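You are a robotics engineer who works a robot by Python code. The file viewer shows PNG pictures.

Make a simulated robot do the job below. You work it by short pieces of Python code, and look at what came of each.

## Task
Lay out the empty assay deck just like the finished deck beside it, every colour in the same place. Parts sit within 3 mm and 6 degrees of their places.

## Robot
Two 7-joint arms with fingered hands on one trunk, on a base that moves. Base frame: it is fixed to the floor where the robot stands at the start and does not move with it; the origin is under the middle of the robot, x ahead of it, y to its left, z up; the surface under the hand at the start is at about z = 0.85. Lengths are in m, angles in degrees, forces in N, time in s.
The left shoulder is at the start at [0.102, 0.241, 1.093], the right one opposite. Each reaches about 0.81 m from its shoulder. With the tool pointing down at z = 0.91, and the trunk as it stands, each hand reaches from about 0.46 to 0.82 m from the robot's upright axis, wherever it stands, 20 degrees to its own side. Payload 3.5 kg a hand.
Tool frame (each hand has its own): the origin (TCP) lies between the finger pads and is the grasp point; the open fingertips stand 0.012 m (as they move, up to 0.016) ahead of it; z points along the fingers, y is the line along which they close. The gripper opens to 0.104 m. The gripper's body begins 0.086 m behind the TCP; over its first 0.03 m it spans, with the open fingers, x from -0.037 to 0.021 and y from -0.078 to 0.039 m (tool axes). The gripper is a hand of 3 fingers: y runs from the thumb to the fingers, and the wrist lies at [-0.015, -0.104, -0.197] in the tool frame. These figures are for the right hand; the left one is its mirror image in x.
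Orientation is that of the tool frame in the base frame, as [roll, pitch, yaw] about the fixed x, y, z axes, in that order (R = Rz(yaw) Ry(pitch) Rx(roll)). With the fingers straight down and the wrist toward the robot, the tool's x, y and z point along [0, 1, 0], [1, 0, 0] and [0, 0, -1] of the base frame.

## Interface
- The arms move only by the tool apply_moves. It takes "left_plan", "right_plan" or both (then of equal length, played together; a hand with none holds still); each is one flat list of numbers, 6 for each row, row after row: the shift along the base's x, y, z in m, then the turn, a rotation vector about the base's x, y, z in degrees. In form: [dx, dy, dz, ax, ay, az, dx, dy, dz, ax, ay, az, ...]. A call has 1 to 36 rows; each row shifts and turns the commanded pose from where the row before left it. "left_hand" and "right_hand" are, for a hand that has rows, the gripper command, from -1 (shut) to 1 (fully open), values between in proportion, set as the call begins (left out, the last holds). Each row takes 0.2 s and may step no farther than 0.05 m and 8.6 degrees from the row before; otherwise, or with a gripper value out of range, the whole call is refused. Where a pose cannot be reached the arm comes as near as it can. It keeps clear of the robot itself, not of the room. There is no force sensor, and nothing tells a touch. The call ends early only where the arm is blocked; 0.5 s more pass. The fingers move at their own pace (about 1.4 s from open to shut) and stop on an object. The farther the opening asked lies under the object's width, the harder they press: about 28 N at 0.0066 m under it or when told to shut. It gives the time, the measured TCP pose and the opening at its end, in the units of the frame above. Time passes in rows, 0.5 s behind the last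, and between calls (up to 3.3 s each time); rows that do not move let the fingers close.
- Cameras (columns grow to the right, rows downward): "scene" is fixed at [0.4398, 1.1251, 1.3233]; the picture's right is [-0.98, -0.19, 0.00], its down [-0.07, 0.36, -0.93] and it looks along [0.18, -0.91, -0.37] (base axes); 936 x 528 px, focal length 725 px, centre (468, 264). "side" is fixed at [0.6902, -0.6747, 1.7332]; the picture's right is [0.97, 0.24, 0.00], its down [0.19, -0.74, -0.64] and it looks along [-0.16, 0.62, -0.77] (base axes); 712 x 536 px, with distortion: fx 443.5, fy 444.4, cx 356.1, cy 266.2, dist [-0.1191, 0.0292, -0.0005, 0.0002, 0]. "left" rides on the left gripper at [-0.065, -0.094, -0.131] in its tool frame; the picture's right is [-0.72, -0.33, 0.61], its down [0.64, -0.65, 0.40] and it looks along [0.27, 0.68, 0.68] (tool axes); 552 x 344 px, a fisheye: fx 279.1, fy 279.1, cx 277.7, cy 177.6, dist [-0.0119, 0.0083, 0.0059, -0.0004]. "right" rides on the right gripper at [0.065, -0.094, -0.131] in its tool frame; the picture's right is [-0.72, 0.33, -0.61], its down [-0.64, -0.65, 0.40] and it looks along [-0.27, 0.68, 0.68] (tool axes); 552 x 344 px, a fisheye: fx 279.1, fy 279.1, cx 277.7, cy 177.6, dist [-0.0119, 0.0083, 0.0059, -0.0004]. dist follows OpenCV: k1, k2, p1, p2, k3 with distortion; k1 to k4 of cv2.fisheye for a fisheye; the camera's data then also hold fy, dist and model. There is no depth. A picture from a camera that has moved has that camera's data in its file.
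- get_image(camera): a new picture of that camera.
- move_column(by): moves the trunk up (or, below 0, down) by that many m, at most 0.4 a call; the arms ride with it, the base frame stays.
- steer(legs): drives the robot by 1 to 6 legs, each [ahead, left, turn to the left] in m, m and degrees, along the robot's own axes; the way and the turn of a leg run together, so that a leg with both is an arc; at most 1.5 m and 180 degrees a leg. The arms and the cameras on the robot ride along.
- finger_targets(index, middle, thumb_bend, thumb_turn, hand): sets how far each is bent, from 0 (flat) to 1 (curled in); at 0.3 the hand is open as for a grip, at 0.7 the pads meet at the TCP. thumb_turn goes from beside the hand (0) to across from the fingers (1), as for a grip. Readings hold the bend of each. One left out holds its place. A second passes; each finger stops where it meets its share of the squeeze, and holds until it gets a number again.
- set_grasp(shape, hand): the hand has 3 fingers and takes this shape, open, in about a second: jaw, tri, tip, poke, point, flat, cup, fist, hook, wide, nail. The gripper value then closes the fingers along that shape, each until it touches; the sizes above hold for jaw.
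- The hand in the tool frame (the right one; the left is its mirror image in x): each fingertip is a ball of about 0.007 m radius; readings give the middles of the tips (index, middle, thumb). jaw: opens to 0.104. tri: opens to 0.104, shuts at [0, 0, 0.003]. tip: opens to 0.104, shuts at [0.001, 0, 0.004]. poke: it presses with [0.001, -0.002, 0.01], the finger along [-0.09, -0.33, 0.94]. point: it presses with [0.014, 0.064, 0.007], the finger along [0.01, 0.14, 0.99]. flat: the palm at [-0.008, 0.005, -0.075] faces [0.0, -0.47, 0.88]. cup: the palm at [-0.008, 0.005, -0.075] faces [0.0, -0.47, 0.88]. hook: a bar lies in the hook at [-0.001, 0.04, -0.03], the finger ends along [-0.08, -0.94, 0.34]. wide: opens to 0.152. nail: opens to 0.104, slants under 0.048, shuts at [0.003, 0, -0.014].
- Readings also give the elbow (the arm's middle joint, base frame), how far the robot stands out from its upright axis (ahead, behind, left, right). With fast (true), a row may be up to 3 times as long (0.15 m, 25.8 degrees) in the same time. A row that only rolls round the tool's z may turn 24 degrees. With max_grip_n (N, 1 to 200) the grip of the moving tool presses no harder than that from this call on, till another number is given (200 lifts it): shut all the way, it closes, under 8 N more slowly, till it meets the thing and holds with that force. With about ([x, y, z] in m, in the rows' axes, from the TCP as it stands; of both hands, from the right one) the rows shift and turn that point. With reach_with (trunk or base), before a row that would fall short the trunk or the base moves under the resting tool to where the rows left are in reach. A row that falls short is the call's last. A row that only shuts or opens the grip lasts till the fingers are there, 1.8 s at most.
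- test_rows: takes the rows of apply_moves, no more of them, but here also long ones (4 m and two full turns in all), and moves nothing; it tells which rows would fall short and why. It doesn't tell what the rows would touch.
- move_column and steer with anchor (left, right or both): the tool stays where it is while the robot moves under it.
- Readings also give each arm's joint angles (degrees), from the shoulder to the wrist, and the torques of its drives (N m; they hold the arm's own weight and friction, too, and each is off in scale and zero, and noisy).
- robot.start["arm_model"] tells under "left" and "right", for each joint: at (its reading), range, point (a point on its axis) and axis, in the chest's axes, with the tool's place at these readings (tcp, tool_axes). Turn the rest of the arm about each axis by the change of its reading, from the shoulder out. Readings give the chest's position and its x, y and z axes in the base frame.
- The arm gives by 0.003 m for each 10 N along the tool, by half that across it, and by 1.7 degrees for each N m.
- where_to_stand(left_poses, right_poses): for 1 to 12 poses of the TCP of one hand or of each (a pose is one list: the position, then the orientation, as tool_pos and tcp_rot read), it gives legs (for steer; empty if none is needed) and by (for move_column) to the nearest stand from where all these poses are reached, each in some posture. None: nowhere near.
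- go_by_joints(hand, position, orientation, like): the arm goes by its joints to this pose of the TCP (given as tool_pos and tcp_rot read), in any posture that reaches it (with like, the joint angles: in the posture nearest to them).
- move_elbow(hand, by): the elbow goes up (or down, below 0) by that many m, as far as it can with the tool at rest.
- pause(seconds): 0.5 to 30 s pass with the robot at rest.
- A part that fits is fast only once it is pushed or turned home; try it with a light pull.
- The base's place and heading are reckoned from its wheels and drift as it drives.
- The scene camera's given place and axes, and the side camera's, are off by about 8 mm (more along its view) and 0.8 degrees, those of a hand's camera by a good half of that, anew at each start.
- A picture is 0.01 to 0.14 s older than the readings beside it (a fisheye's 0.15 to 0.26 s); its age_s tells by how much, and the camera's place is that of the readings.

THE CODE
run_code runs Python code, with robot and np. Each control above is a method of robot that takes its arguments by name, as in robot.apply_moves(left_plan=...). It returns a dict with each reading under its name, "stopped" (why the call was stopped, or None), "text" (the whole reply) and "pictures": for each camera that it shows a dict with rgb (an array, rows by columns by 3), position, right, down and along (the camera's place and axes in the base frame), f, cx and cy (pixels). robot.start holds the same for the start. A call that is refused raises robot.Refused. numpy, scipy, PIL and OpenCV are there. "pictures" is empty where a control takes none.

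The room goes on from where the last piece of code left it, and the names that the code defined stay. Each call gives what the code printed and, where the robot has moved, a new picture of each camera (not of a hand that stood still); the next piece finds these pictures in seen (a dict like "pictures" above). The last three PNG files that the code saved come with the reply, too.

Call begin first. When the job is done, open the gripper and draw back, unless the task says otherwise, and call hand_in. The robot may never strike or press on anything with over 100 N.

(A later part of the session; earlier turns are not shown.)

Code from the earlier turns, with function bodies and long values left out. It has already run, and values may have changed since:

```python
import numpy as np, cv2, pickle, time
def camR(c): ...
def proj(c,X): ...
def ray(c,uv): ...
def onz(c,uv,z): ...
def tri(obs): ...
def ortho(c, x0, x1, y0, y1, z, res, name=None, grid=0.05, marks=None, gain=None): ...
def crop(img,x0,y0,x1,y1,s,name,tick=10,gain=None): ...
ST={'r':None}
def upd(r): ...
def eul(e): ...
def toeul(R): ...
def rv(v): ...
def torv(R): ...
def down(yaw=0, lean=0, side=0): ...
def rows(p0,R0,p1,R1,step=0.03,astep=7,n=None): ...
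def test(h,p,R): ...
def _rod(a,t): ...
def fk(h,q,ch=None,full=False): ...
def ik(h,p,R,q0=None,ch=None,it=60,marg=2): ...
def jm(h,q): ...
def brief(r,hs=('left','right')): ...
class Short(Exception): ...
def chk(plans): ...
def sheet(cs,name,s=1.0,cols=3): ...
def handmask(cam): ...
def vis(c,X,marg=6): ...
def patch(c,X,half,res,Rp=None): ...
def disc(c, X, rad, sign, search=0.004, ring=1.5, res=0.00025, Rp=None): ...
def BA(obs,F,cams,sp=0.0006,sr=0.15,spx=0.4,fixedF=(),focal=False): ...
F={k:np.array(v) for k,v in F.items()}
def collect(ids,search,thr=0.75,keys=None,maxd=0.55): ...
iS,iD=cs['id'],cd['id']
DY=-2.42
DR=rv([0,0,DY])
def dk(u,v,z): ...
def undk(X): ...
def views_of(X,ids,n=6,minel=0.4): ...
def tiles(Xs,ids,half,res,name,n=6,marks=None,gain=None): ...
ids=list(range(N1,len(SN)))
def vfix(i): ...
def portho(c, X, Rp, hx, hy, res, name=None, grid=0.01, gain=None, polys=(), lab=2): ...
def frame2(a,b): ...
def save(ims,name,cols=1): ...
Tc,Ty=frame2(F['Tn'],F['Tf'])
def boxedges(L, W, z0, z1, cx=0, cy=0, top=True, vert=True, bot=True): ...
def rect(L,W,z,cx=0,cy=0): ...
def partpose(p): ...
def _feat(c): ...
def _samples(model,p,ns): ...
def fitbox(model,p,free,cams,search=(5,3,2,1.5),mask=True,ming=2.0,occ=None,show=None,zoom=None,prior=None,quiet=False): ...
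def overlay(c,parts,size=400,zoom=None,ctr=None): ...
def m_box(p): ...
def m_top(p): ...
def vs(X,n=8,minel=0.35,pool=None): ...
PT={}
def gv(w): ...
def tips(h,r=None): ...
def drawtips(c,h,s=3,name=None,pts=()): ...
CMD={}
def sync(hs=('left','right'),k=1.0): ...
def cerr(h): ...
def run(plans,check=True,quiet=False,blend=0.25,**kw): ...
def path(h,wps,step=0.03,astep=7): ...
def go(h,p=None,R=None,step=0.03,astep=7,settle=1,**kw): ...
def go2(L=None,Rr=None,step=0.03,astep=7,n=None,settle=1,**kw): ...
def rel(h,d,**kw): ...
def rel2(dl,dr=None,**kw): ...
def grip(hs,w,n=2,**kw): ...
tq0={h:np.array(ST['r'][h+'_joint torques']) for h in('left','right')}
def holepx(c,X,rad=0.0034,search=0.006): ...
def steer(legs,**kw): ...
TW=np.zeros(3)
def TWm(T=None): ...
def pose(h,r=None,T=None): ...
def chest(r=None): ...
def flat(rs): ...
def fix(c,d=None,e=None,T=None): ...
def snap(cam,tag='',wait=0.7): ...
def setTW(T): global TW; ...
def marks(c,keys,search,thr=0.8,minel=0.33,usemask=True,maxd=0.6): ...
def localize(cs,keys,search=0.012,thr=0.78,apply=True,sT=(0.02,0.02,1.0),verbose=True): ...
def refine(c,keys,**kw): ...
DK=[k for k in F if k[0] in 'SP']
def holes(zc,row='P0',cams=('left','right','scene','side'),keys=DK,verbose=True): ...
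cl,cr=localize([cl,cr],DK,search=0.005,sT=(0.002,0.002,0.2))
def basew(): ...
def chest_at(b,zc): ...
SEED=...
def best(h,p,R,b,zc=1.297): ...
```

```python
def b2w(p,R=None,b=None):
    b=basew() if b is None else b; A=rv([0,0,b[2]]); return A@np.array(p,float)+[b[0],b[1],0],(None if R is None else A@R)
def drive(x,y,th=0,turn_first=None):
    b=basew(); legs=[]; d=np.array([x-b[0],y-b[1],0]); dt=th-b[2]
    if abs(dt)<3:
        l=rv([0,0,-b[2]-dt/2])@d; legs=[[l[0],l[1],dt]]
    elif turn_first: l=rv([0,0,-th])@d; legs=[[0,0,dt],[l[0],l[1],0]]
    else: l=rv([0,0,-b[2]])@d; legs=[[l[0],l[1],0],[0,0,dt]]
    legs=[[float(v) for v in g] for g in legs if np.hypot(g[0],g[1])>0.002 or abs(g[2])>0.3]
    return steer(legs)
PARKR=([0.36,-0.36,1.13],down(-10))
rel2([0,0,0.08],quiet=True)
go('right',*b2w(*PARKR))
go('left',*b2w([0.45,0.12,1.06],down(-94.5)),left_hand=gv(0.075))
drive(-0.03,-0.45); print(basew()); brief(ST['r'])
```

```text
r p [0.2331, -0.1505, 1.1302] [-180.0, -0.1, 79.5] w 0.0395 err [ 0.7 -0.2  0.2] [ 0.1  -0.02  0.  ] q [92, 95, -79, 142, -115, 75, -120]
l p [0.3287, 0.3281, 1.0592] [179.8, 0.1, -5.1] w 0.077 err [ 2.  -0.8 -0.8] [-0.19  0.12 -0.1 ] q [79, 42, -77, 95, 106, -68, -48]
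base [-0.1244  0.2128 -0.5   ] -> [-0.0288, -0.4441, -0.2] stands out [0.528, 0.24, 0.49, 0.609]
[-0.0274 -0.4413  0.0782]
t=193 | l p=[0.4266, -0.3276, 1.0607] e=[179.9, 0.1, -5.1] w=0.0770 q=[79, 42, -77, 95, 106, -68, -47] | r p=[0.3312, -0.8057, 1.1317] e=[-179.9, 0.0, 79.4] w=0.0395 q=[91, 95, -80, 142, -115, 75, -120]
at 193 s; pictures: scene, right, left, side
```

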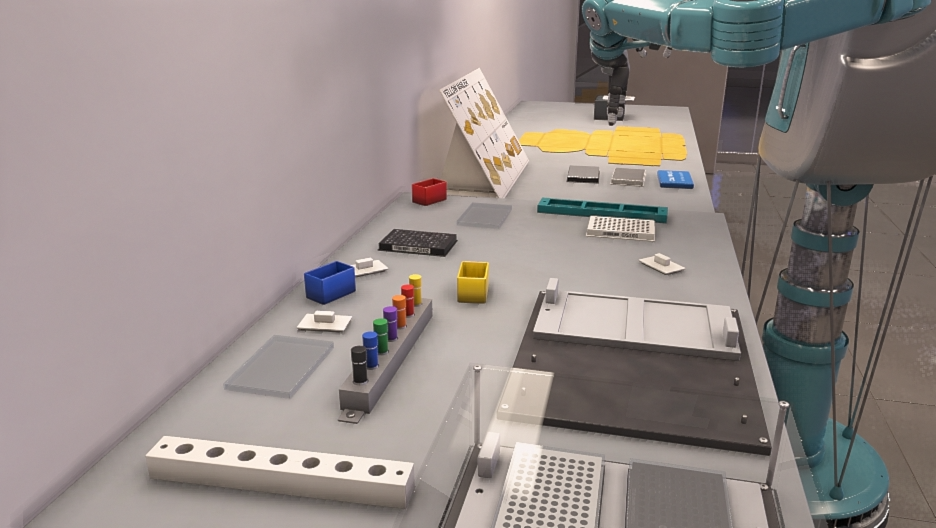

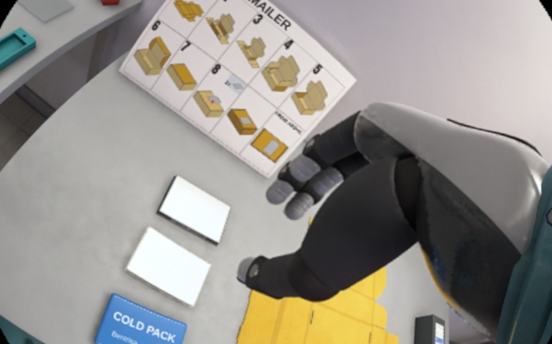

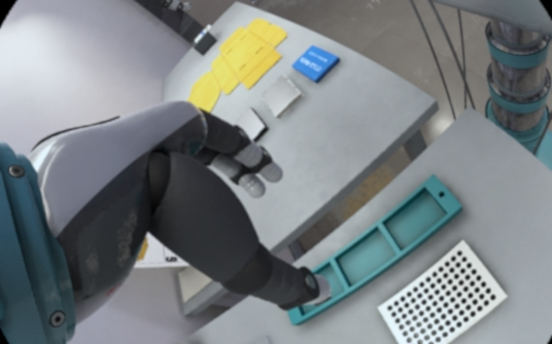

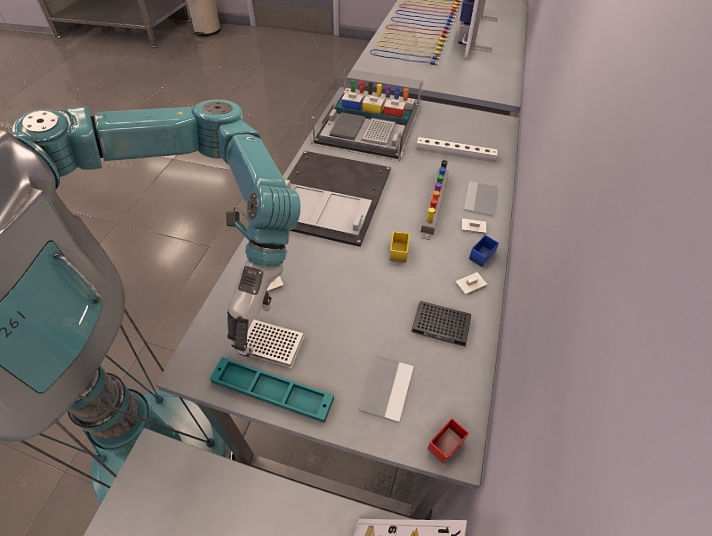

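```python
go('left',[0.53,-0.30,0.99],down(-80),quiet=True); c1=snap('left')
go('left',[Tc[0],Tc[1],0.95],down(Ty-90),quiet=True); c2=snap('left')
localize([c1,c2],['Tn','Tf'],search=0.015)
WK=[k for k in F if k[0]=='W']
c1,c2=localize([c1,c2],['Tn','Tf']+WK,search=0.003)
def m_teal(p):
    e=boxedges(p['L'],p['W'],0,p['H'],bot=False,vert=False)
    for u in(-p['pp'],0,p['pp']): e+=rect(p['pl'],p['pw'],p['H'],u)
    return e
PT['teal']=fitbox(m_teal,dict(x=Tc[0],y=Tc[1],z=0.8503,yaw=Ty,L=0.262,W=0.056,H=0.017,pp=0.077,pl=0.0705,pw=0.0455),['x','y','yaw','L','W','H','pp','pl','pw'],[c1,c2,vfix(46),vfix(34),vfix(35)],search=(2,1.5),show='a.png')
```

```text
TW [-0.0099 -0.0011  0.7871]
  90 Tn:0.1 Tf:0.1 e [0.1 0.3 0.1] [ 0.04 -0.03 -0.01]
  91 Tn:0.1 Tf:0.0 e [-0.1 -0.3  0.1] [-0.05  0.02  0.  ]
TW [-0.0088 -0.0005  0.692 ]
  90 Tn:0.4 Tf:0.2 W0_0:0.3 W0_7:0.1 W11_7:0.1 W5_0:0.1 W6_7:0.0 e [0.3 0.4 0.1] [ 0.05  0.02 -0.05]
  91 Tn:0.1 Tf:0.2 W0_7:0.1 W11_7:0.2 W6_7:0.0 e [-0.3 -0.4  0.2] [-0.06  0.08  0.04]
{'x': 0.4336, 'y': -0.3529, 'z': 0.8503, 'yaw': -4.52, 'L': 0.2619, 'W': 0.0555, 'H': 0.016, 'pp': 0.0769, 'pl': 0.0698, 'pw': 0.0462, '_n': 1145, '_med': 0.1542}
at 197 s; pictures: scene, left, side, a.png
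```

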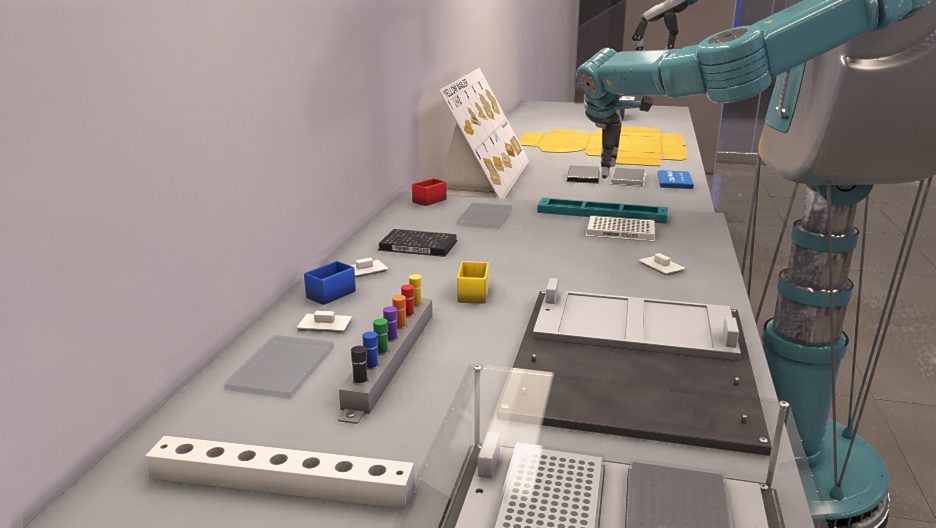

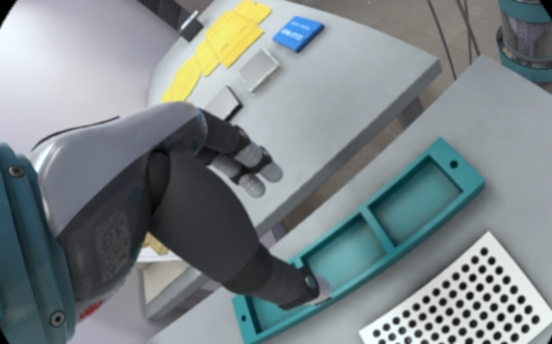

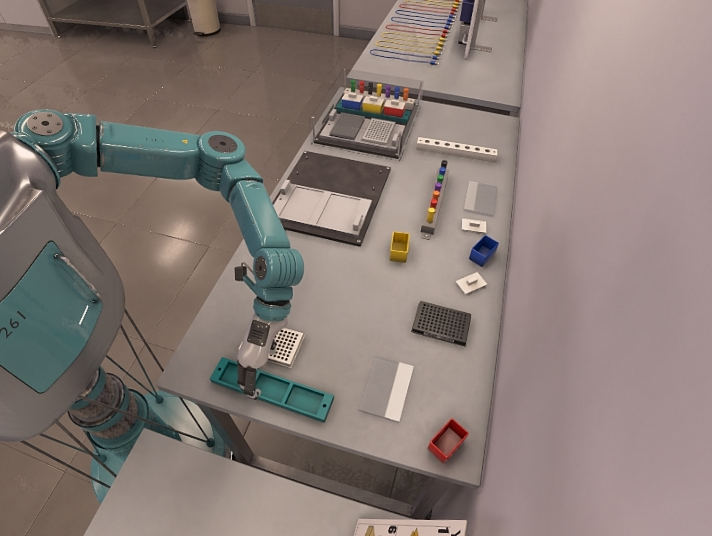

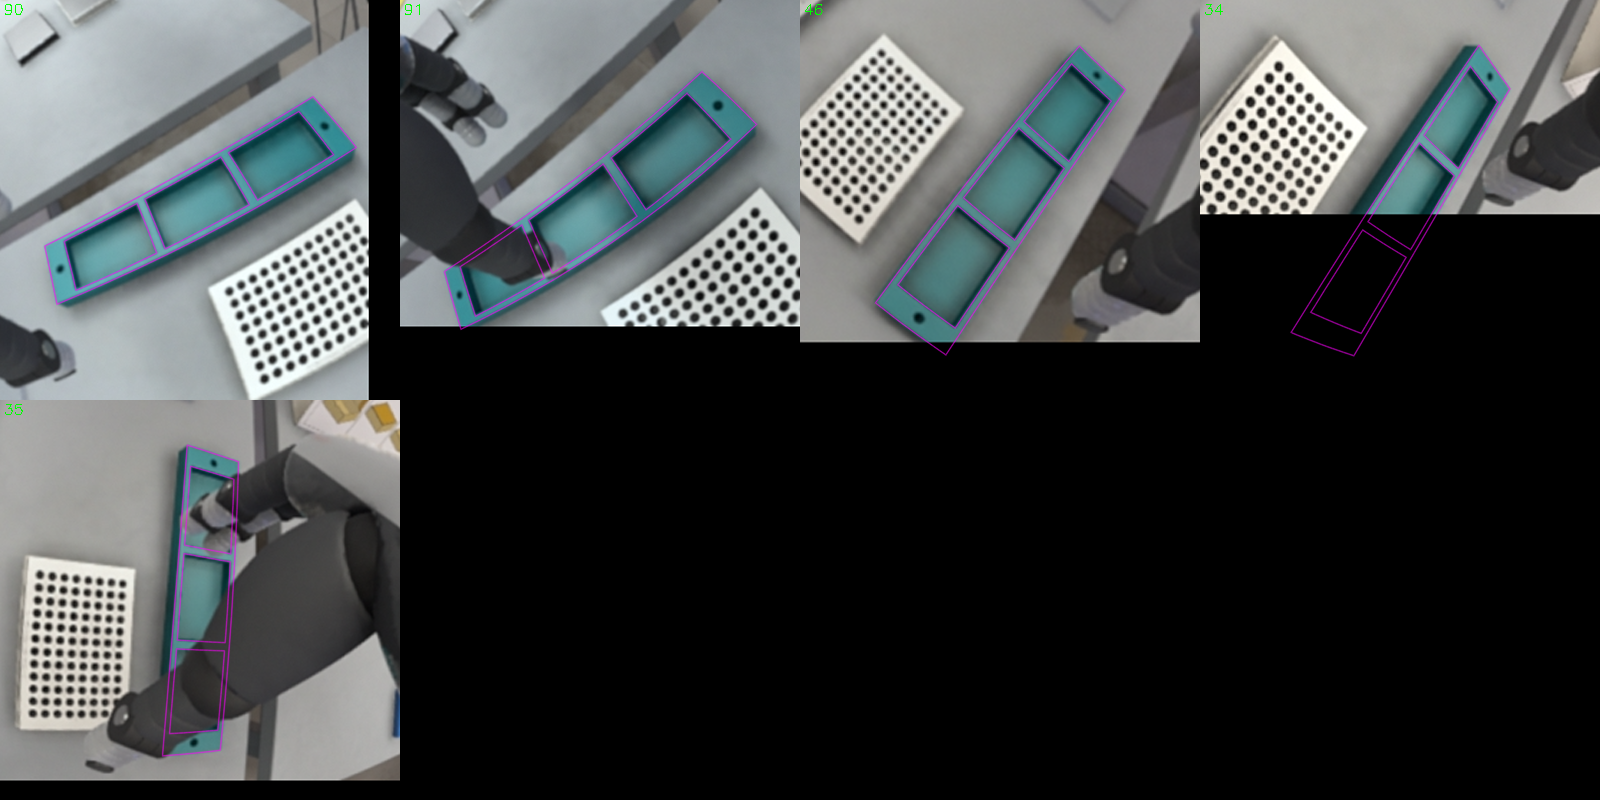

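```python
Rg=down(Ty-90); Tg=Tc-0.001*Rg[:,0]
go('left',[Tg[0],Tg[1],0.89],Rg,step=0.015,quiet=True)
go('left',[Tg[0],Tg[1],0.8638],Rg,step=0.007)
r=grip('left',None,n=4); print(r['left_fingertips'])
c1=snap('left'); c1=refine(c1,WK)
print(holepx(c1,F['Tn']),F['Tn'])
rel('left',[0,0,0.015],step=0.004,blend=0)
c2=snap('left'); print(holepx(c2,F['Tn']+[0,0,0.015]))
```

```text
l p [0.437, -0.3583, 0.8648] [-179.9, -0.3, -5.3] w 0.077 err [-0.1 -0.9  1. ] [ 0.08 -0.31 -0.06] q [61, 28, -82, 72, 100, -53, -66]
l p [0.4371, -0.3579, 0.8646] [-179.8, -0.3, -5.3] w 0.0436 err [ 0.  -0.2  0.6] [ 0.16 -0.24 -0.04] q [61, 28, -82, 72, 100, -53, -66]
[[-0.006, 0.0286, 0.0038], [0.0108, 0.0298, 0.0041], [-0.001, -0.035, 0.0034]]
TW [-0.0088 -0.0005  0.692 ]
  92 W11_7:0.2 W6_7:0.1 e [-0.3 -1.1  0.6] [-0.08  0.03  0.02]
(array([ 0.3135, -0.3436,  0.8675]), 0.99, array([436.1125,  87.1208])) [ 0.3131 -0.3431  0.8675]
l p [0.4379, -0.357, 0.8784] [-179.8, -0.3, -5.3] w 0.0432 err [ 0.8  0.7 -0.7] [ 0.16 -0.24 -0.04] q [62, 29, -82, 74, 99, -54, -64]
(array([ 0.315 , -0.3385,  0.8825]), 0.99, array([438.5886,  89.9818]))
at 205 s; pictures: scene, left, side
```

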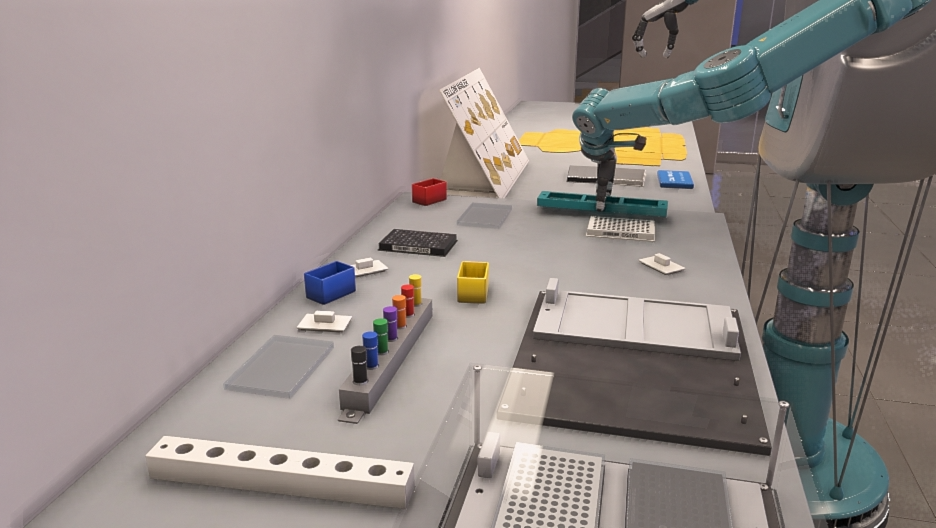

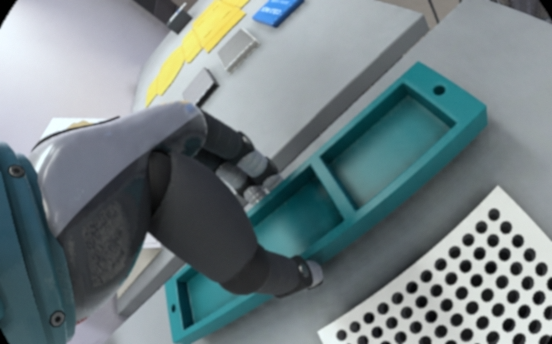

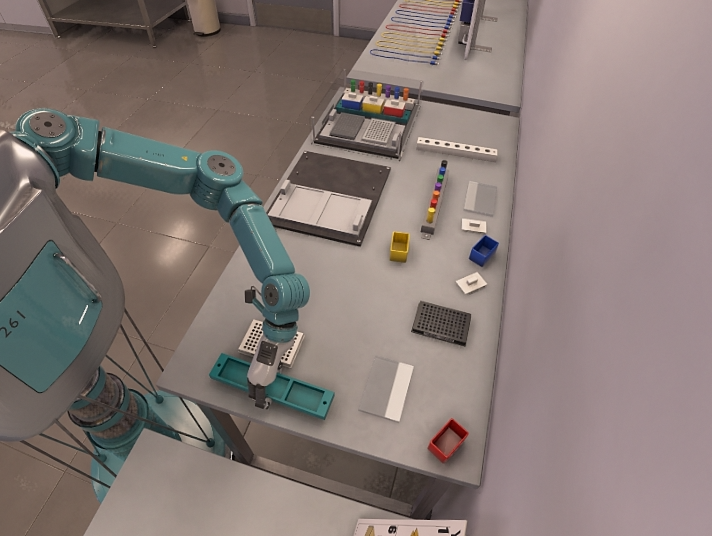

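```python
def livemask(c,grow=0):
    h=c['cam']; raw=c.get('raw',c); cc=fix(raw); p,R=pose(h,raw['st'],raw.get('TW',np.zeros(3))); T=p+np.array(raw['st'][h+'_fingertips'])@R.T; uv=proj(cc,T)
    mir=(lambda P:np.array(P,float)) if h=='left' else (lambda P:np.array(P,float)*[-1,1]+[556,2])
    def circ(u,r): a=np.linspace(0,6.28,14); return u+r*np.stack([np.cos(a),np.sin(a)],1)
    m=np.zeros((344,552),np.uint8)
    def hull(P): cv2.fillConvexPoly(m,cv2.convexHull(np.vstack(P).astype(np.int32)),1)
    cv2.fillPoly(m,[mir([[-5,135],[35,140],[100,115],[180,94],[215,105],[215,165],[250,215],[262,250],[240,272],[210,272],[150,245],[110,305],[80,344],[-5,344]]).astype(np.int32)],1)
    t=uv[2]; mid=t+(mir([[-50,10]])[0]-mir([[0,0]])[0])*[1,1] if t[1]<290 else t+(mir([[-55,-30]])[0]-mir([[0,0]])[0])
    hull([mir([[160,160],[155,240],[240,205]]),circ(mid,26)]); hull([circ(mid,22),circ(t,21)])
    hull([mir([[185,95],[215,105],[250,130],[200,170],[225,195]]),circ(uv[0],17),circ(uv[1],17)])
    if grow: m=cv2.dilate(m,np.ones((2*grow+1,2*grow+1),np.uint8))
    return m
def lsnap(h,wait=0.7):
    c=snap(h,wait=wait); c['raw']['mask']=c['mask']=livemask(c); return c
def vis(c,X,marg=6):
    uv=proj(c,X); H,W=c['rgb'].shape[:2]
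    if (np.asarray(X)-c['position'])@np.asarray(c['along'])<0.03: return False
    if not(marg<uv[0]<W-marg and marg<uv[1]<H-marg): return False
    if c['cam'] in('left','right'):
        if np.hypot(uv[0]-277.7,uv[1]-177.6)>292: return False
        m=c.get('mask'); m=handmask(c['cam']) if m is None else m
        if m[int(uv[1]),int(uv[0])]: return False
    return True
def setpose(p,t,R):
    q=dict(p); yaw=np.degrees(np.arctan2(R[1,0],R[0,0])); w=torv(rv([0,0,-yaw])@R); yaw+=w[2]; w=torv(rv([0,0,-yaw])@R)
    q.update(x=float(t[0]),y=float(t[1]),z=float(t[2]),yaw=float(yaw),rx=float(w[0]),ry=float(w[1])); return q
def toCam(c,p):
    t,R=partpose(p); A=camR(c); return A@(t-c['position']),A@R
def fromCam(c,p,tr):
    A=camR(c); return setpose(p,A.T@tr[0]+c['position'],A.T@tr[1])
D6=['x','y','z','yaw','rx','ry']
c2['mask']=livemask(c2)
p=dict(PT['teal']); p.update(z=p['z']+0.0145,y=p['y']+0.002,x=p['x']+0.001,yaw=p['yaw']-1.2,rx=0,ry=0)
p=fitbox(m_teal,p,D6,[c2],search=(4,2,1.5)); IH=toCam(c2,p); im1=overlay(c2,[(m_teal,p)],size=600)
rel('left',[0,0,0.08],step=0.012,blend=0)
drive(-0.06,0.2)
c3=lsnap('left'); p=fitbox(m_teal,fromCam(c3,p,IH),D6,[c3],search=(4,2,1.5)); print(toCam(c3,p)[0]-IH[0]); IH=toCam(c3,p)
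im=c3['rgb'].copy(); im[c3['mask']>0]//=2
save([im1,cv2.resize(im,(600,600))],'a.png',2)
```

```text
{'x': 0.4343, 'y': -0.3508, 'z': 0.8637, 'yaw': -4.97, 'L': 0.2619, 'W': 0.0555, 'H': 0.016, 'pp': 0.0769, 'pl': 0.0698, 'pw': 0.0462, '_n': 222, '_med': 0.1766, 'rx': 0.14, 'ry': -0.07}
l p [0.4376, -0.3583, 0.9578] [-179.9, 0.2, -5.3] w 0.0432 err [ 0.5 -0.6 -1.3] [ 0.1   0.27 -0.04] q [70, 34, -81, 85, 100, -59, -54]
base [-0.0288 -0.4441 -0.2   ] -> [-0.0392, 0.1955, -1.6] stands out [0.54, 0.24, 0.454, 0.609]
{'x': 0.4122, 'y': 0.2807, 'z': 0.9446, 'yaw': -6.23, 'L': 0.2619, 'W': 0.0555, 'H': 0.016, 'pp': 0.0769, 'pl': 0.0698, 'pw': 0.0462, '_n': 220, '_med': 0.1968, 'rx': 0.19, 'ry': 0.69}
[ 0.0002 -0.     -0.0003]
at 212 s; pictures: scene, right, left, side, a.png
```

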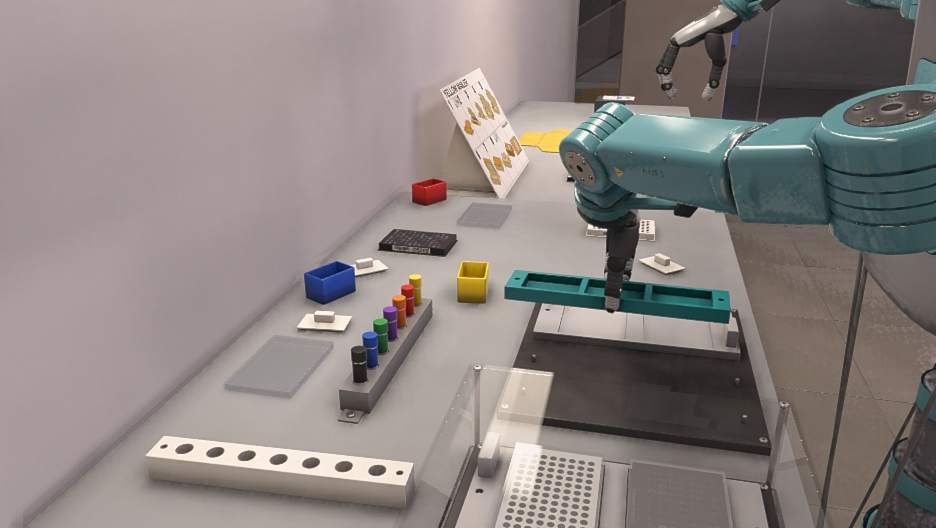

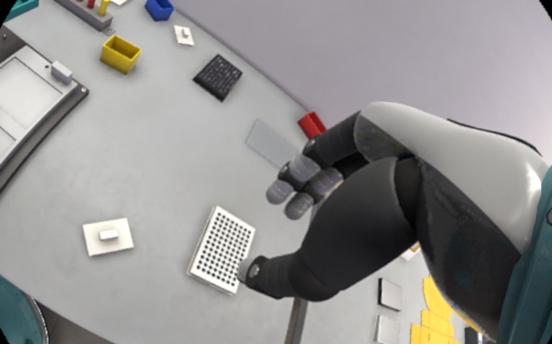

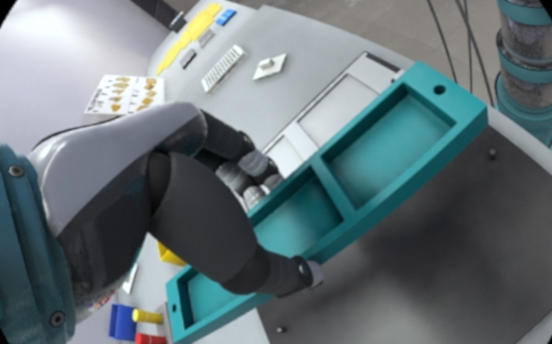

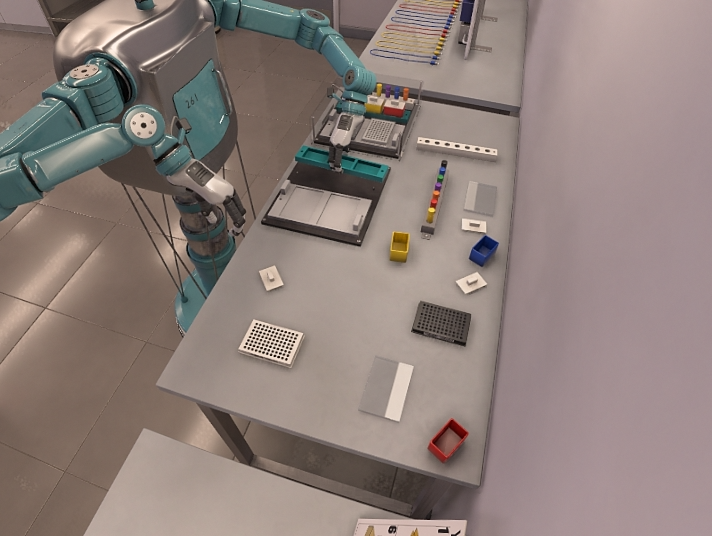

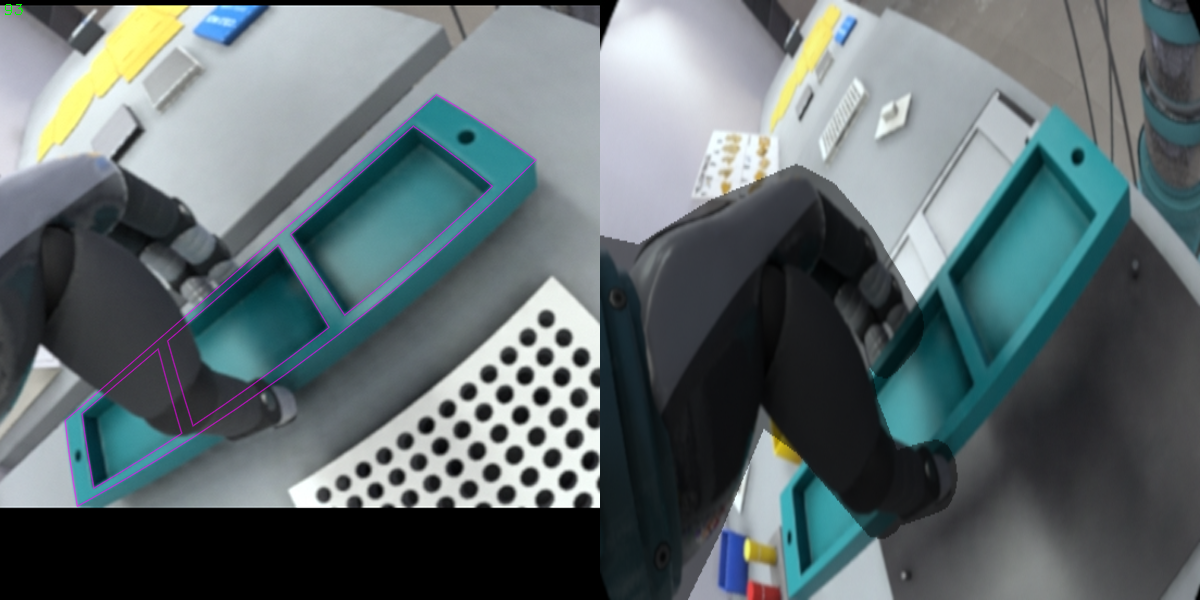

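```python
DK=['S1','S2','S3','S4','P1n','P1f','P2n','P2f']
go('right',[0.49,0.09,0.99],down(35))
cl=lsnap('left'); cr=lsnap('right',0)
cl,cr=localize([cl,cr],DK,search=0.014)
p=fitbox(m_teal,fromCam(cl,p,IH),D6,[cl],search=(2,1.5)); IH=toCam(cl,p)
cs=snap('scene',wait=0)
save([overlay(c,[(m_teal,p)],size=500) for c in(cl,cr,cs)],'a.png',3)
```

```text
r p [0.5007, 0.0853, 0.9902] [179.8, -0.1, 124.3] w 0.0395 err [0.8 0.9 0.2] [ 0.2  -0.11 -0.01] q [80, 35, -90, 92, -120, 48, -150]
TW [-0.0075  0.0061  1.1046]
  95 P1n:0.1 P1f:0.0 e [-0.1 -0.3  0.1] [-0.05  0.02 -0.01]
  96 S1:0.2 P1f:0.2 e [ 0.1  0.3 -0.1] [ 0.04 -0.01 -0.02]
{'x': 0.411, 'y': 0.2902, 'z': 0.9448, 'yaw': -5.18, 'L': 0.2619, 'W': 0.0555, 'H': 0.016, 'pp': 0.0769, 'pl': 0.0698, 'pw': 0.0462, '_n': 222, '_med': 0.2117, 'rx': 0.22, 'ry': 0.91}
at 215 s; pictures: scene, right, side, a.png
```

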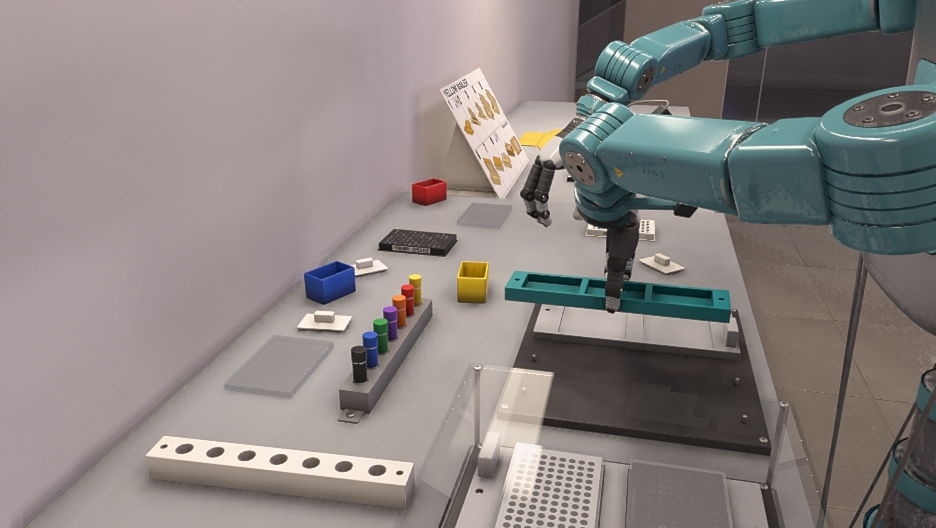

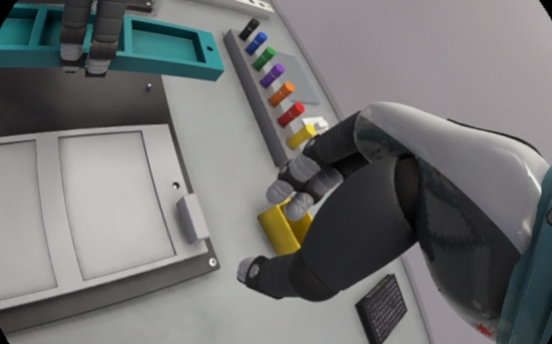

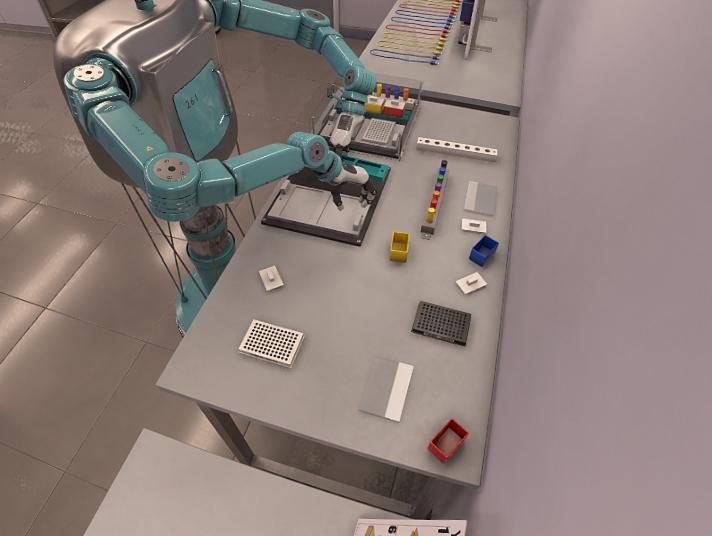

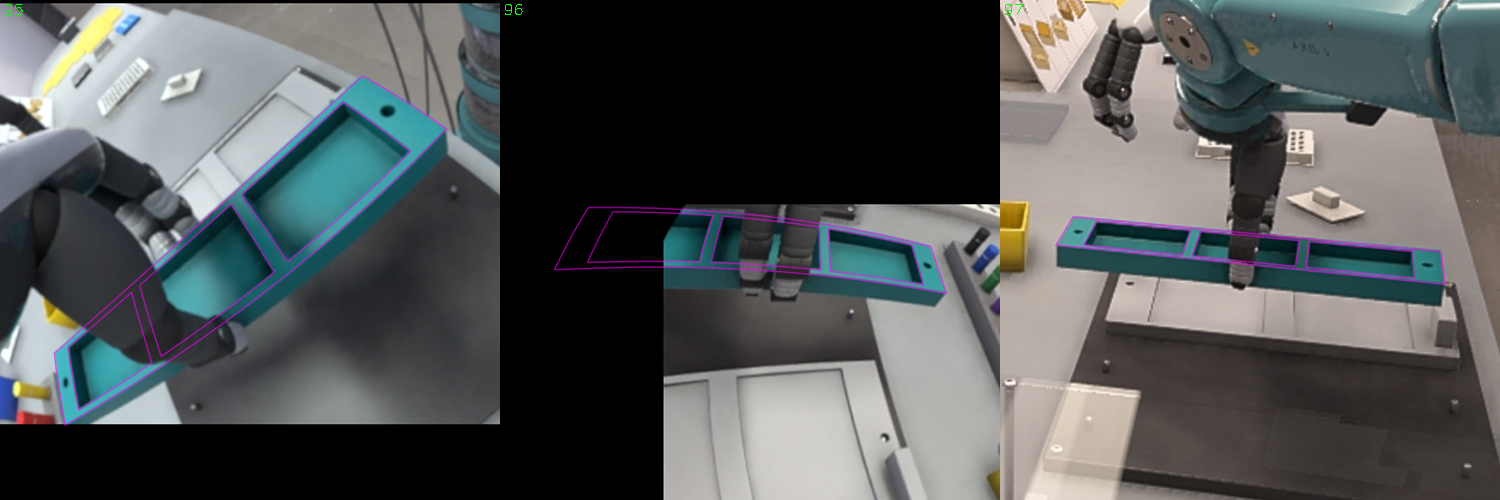

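```python
def delta(h,p,t,yaw,level=True):
    t0,R0=partpose(p); R1=rv([0,0,yaw]) if level else rv([0,0,yaw-p['yaw']])@R0; A=R1@R0.T; pc,Rc=CMD[h]
    return A@(pc-t0)+np.asarray(t),A@Rc
def offs(p,t,yaw): 
    d=(partpose(p)[0]-t)@DR*1000; print('  off u %.2f v %.2f z %.2f mm, yaw %.2f rx %.2f ry %.2f'%(*d,(p['yaw']-yaw+90)%180-90,p.get('rx',0),p.get('ry',0)))
ZD=0.8612
tT=dk(0,0.0501,ZD)
pg,Rg=delta('left',p,tT+[0,0,0.015],DY)
go('left',pg+[0,0,0.03],Rg,step=0.015,quiet=True,blend=0); go('left',pg,Rg,step=0.008,blend=0)
def track(model,p,cams=('left','right','scene'),keys=None,free=D6,show='a.png',search=(3,2,1.5),h='left',extra=None,size=500,**kw):
    global IH
    C=[lsnap(k,0.7 if i==0 else 0) if k in('left','right') else snap(k,wait=0) for i,k in enumerate(cams)]
    hc=[c for c in C if c['cam'] in('left','right')]
    hc=localize(hc,keys or DK,search=0.004,apply=False,sT=(0.0005,0.0005,0.07))
    C=hc+[c for c in C if c['cam'] not in('left','right')]
    q=fitbox(model,fromCam(C[0],p,IH),free,C[:1],search=search,quiet=True,**kw); IHn=toCam(C[0],q)
    print('  in-hand shift',np.round((IHn[0]-IH[0])@camR(C[0])*1000,1),np.round(torv(IHn[1]@IH[1].T)@camR(C[0]),2),'n',q['_n'],'med %.2f'%q['_med']); IH=IHn
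    if show: save([overlay(c,[(model,q)]+(extra or []),size=size) for c in C],show,len(C))
    return q,C
p,C=track(m_teal,p); offs(p,tT,DY)
C=holes(p['z']+0.017,'P1',keys=DK)
```

```text
l p [0.3973, 0.2958, 0.8894] [179.7, -0.7, -3.8] w 0.0429 err [1.5 0.1 0.3] [ 0.02  0.11 -0.16] q [61, 38, -82, 87, 95, -51, -56]
TW [-0.0076  0.006   1.125 ]
  98 P2n:0.1 e [-0.3 -0.3  0.1] [-0.03  0.03  0.01]
  99 S1:0.1 S2:0.1 P2f:0.0 e [ 0.2  0.2 -0.1] [ 0.01 -0.01 -0.03]
  in-hand shift [ 0.1 -0.1 -0.1] [-0.2   0.07 -0.09] n 221 med 0.22
  off u -0.46 v -1.18 z 13.07 mm, yaw -0.24 rx -0.29 ry 0.02
  left P1n [-0.25 -0.09] 0.99 [437.8  87.9]
  scene P1n [ 0.16 -1.64] 0.98 [739.1 361.5]
P1n 3D off [0.61 1.11 1.58] z 0.8929
  left P1f [-1.57 -0.85] 0.97 [174.8 309.4]
  right P1f [0.35 0.02] 0.99 [155.4  72.3]
  scene P1f [ 0.02 -2.78] 0.98 [534.3 338.5]
  side P1f [-0.51  0.41] 0.93 [373.5 181.2]
P1f 3D off [-0.54 -1.02  0.23] z 0.8915
at 219 s; pictures: scene, left, side, a.png
```

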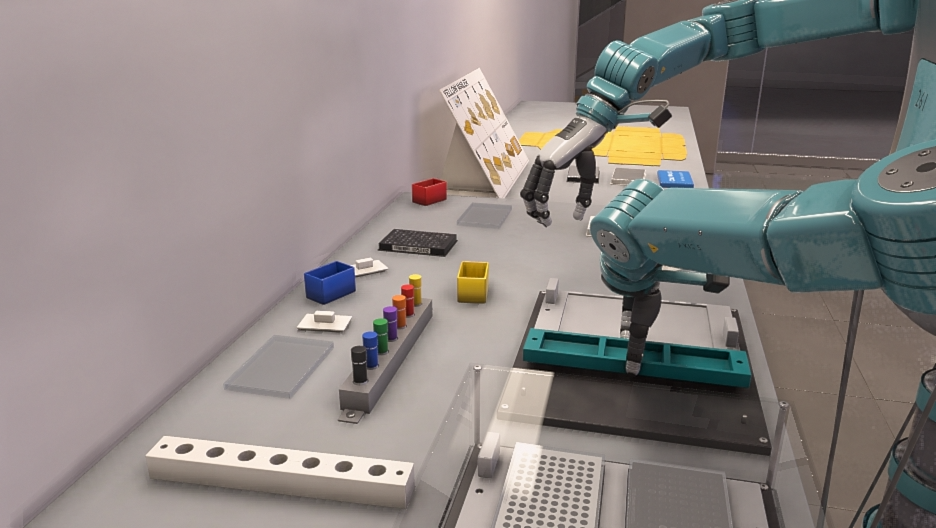

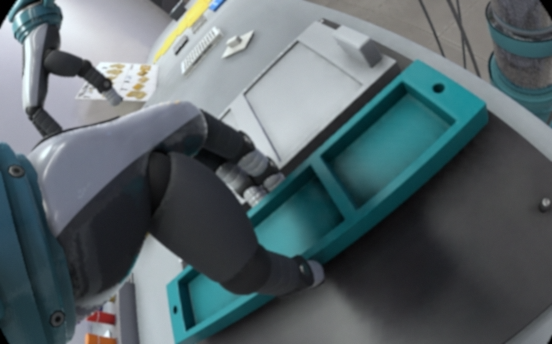

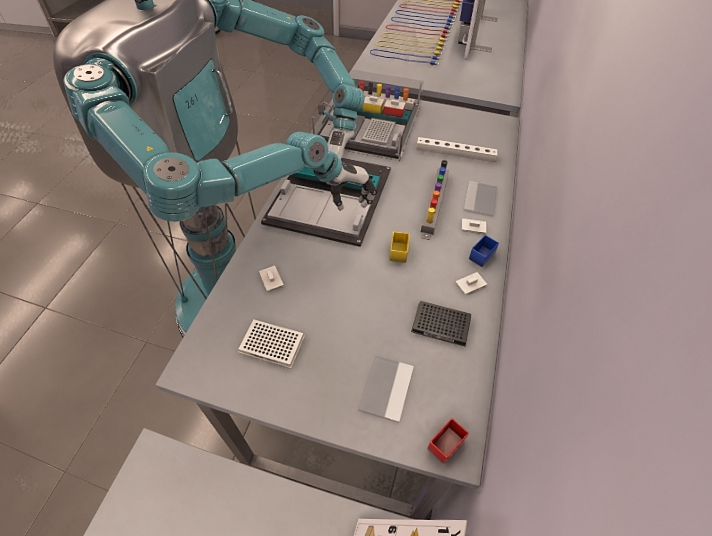

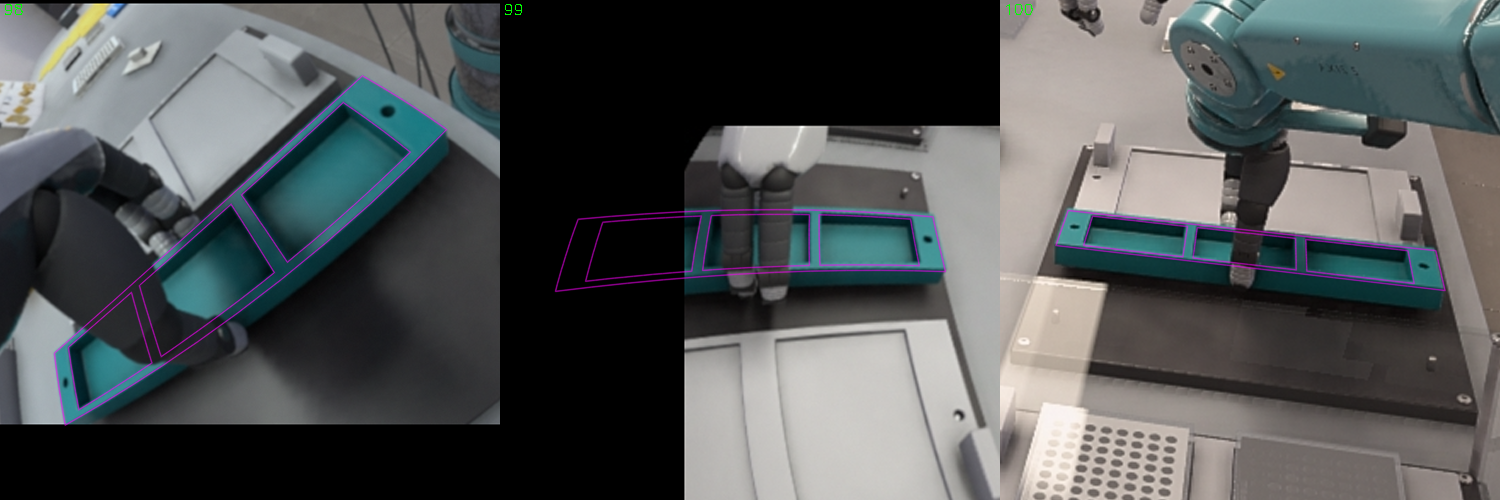

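```python
def nudge(h,d,yaw=0,tilt=(0,0),about=None,**kw):
    pc,Rc=CMD[h]; A=rv([tilt[0],tilt[1],yaw]); o=pc if about is None else np.asarray(about)
    kw.setdefault('blend',0); return go(h,A@(pc-o)+o+np.array(d,float),A@Rc,**kw)
nudge('left',[0,0.0004,-0.002],0.24)
nudge('left',[0,0,-0.008],step=0.002)
p,C=track(m_teal,p); offs(p,tT,DY)
```

```text
l p [0.3958, 0.2962, 0.8873] [179.7, -0.7, -3.3] w 0.0429 err [0.  0.1 0.2] [0.02 0.11 0.1 ] q [61, 38, -82, 87, 95, -50, -56]
l p [0.3978, 0.2956, 0.8798] [179.7, -0.7, -3.3] w 0.0429 err [ 2.  -0.4  0.7] [0.02 0.11 0.1 ] q [60, 38, -82, 86, 95, -50, -57]
TW [-0.0074  0.0062  1.115 ]
  105  e [-0.  0. -0.] [ 0. -0. -0.]
  106 S1:0.1 S2:0.1 P2f:0.0 e [ 0.1  0.2 -0.1] [ 0.01  0.   -0.02]
  in-hand shift [0.  0.1 0.1] [ 0.13  0.05 -0.13] n 221 med 0.19
  off u 1.21 v -1.16 z 3.98 mm, yaw 0.14 rx -0.11 ry -0.05
at 222 s; pictures: scene, left, side, a.png
```

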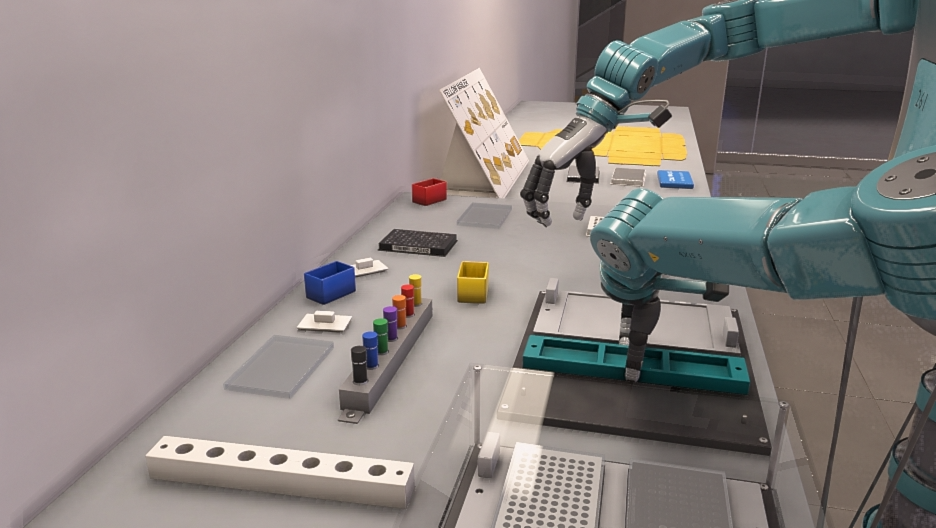

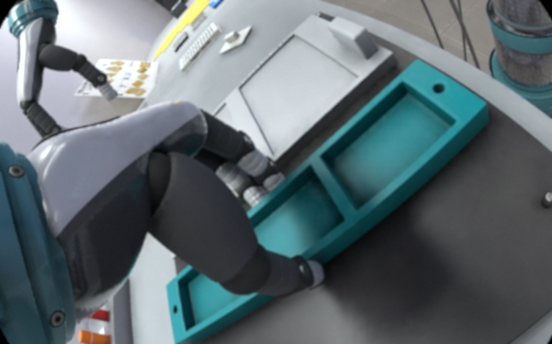

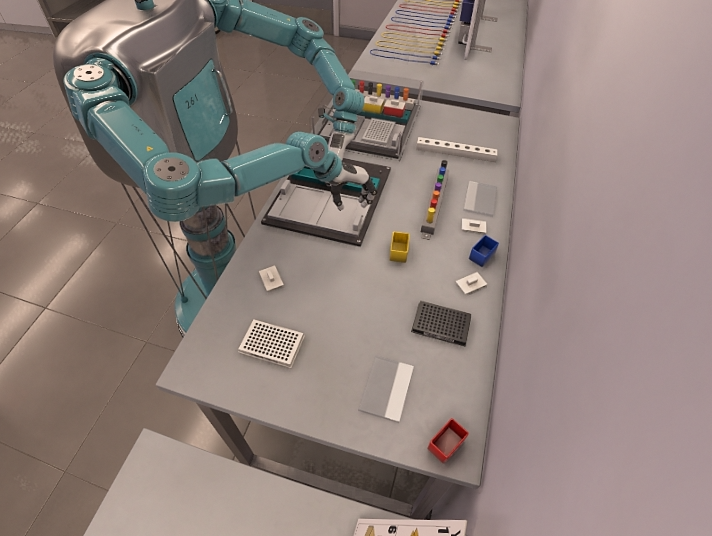

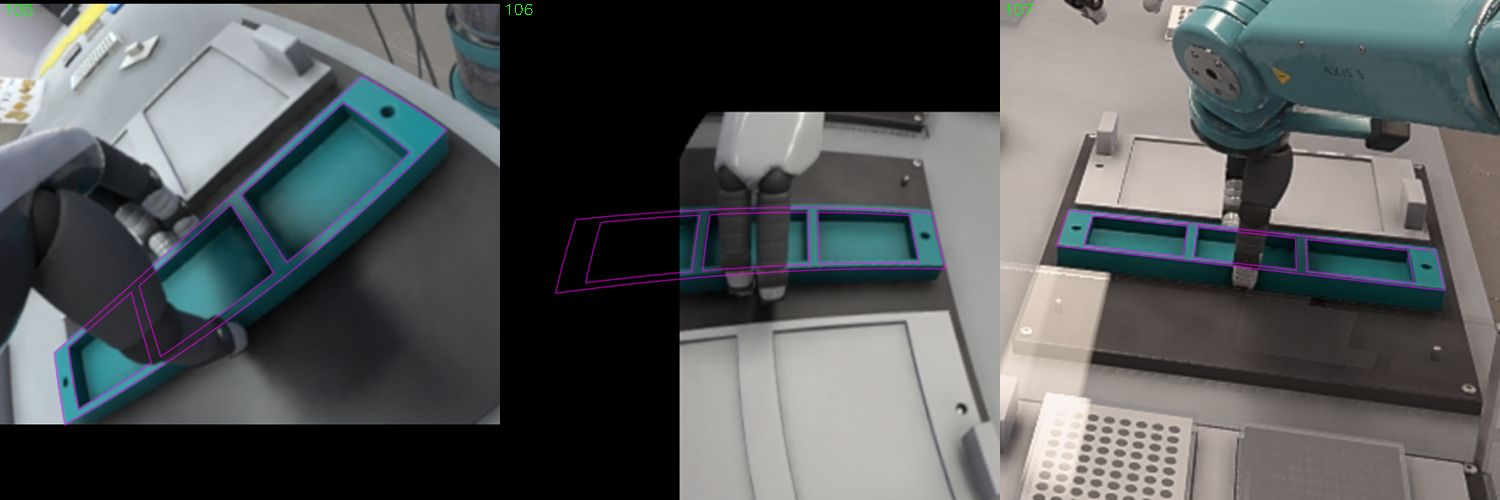

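```python
nudge('left',[0,0,-0.0065],step=0.002)
p,C=track(m_teal,p,show=None); offs(p,tT,DY)
nudge('left',[0,0,0.001],quiet=True)
grip('left',0.070,n=4)
rel('left',[0,0,0.02],step=0.007,quiet=True); rel('left',[0,0,0.08],step=0.02)
cl=lsnap('left'); cr=lsnap('right',0); cs=snap('scene',wait=0)
cl,cr=localize([cl,cr],DK,search=0.004,sT=(0.001,0.001,0.1))
p=fitbox(m_teal,p,D6,[cl,cr,cs],search=(3,2,1.5),show='a.png'); offs(p,tT,DY); PT['teal']=p
```

```text
l p [0.396, 0.2946, 0.8758] [179.8, -0.8, -3.3] w 0.0432 err [ 0.3 -1.5  3.2] [0.11 0.   0.1 ] q [60, 37, -82, 86, 95, -50, -57]
TW [-0.0074  0.0063  1.1151]
  108  e [ 0. -0. -0.] [0. 0. 0.]
  109 S1:0.1 S2:0.1 P2f:0.1 e [ 0.1  0.2 -0.2] [ 0.01  0.   -0.02]
  in-hand shift [-0.1  0.4  0.5] [ 0.29  0.18 -0.13] n 220 med 0.15
  off u -0.07 v -0.62 z 0.87 mm, yaw 0.02 rx 0.39 ry 0.11
l p [0.3972, 0.2957, 0.8739] [179.7, -0.8, -3.3] w 0.0702 err [ 1.4 -0.4  0.3] [0.01 0.01 0.1 ] q [60, 37, -82, 86, 95, -50, -57]
l p [0.3959, 0.2958, 0.9747] [179.7, -0.8, -3.3] w 0.0702 err [-0.2 -0.8  0.9] [-0.01  0.01  0.08] q [69, 42, -80, 98, 96, -57, -46]
TW [-0.0076  0.0064  1.1277]
  111 P2n:0.1 e [-0.2  0.   0. ] [ 0.    0.03 -0.  ]
  112 S1:0.1 S2:0.1 P2f:0.1 e [ 0.2  0.1 -0.1] [-0.01 -0.01 -0.04]
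{'x': 0.3836, 'y': 0.3123, 'z': 0.8625, 'yaw': -2.36, 'L': 0.2619, 'W': 0.0555, 'H': 0.016, 'pp': 0.0769, 'pl': 0.0698, 'pw': 0.0462, '_n': 799, '_med': 0.208, 'rx': 0.27, 'ry': 0.14}
  off u -0.17 v -0.01 z 1.28 mm, yaw 0.06 rx 0.27 ry 0.14
at 229 s; pictures: scene, left, side, a.png
```

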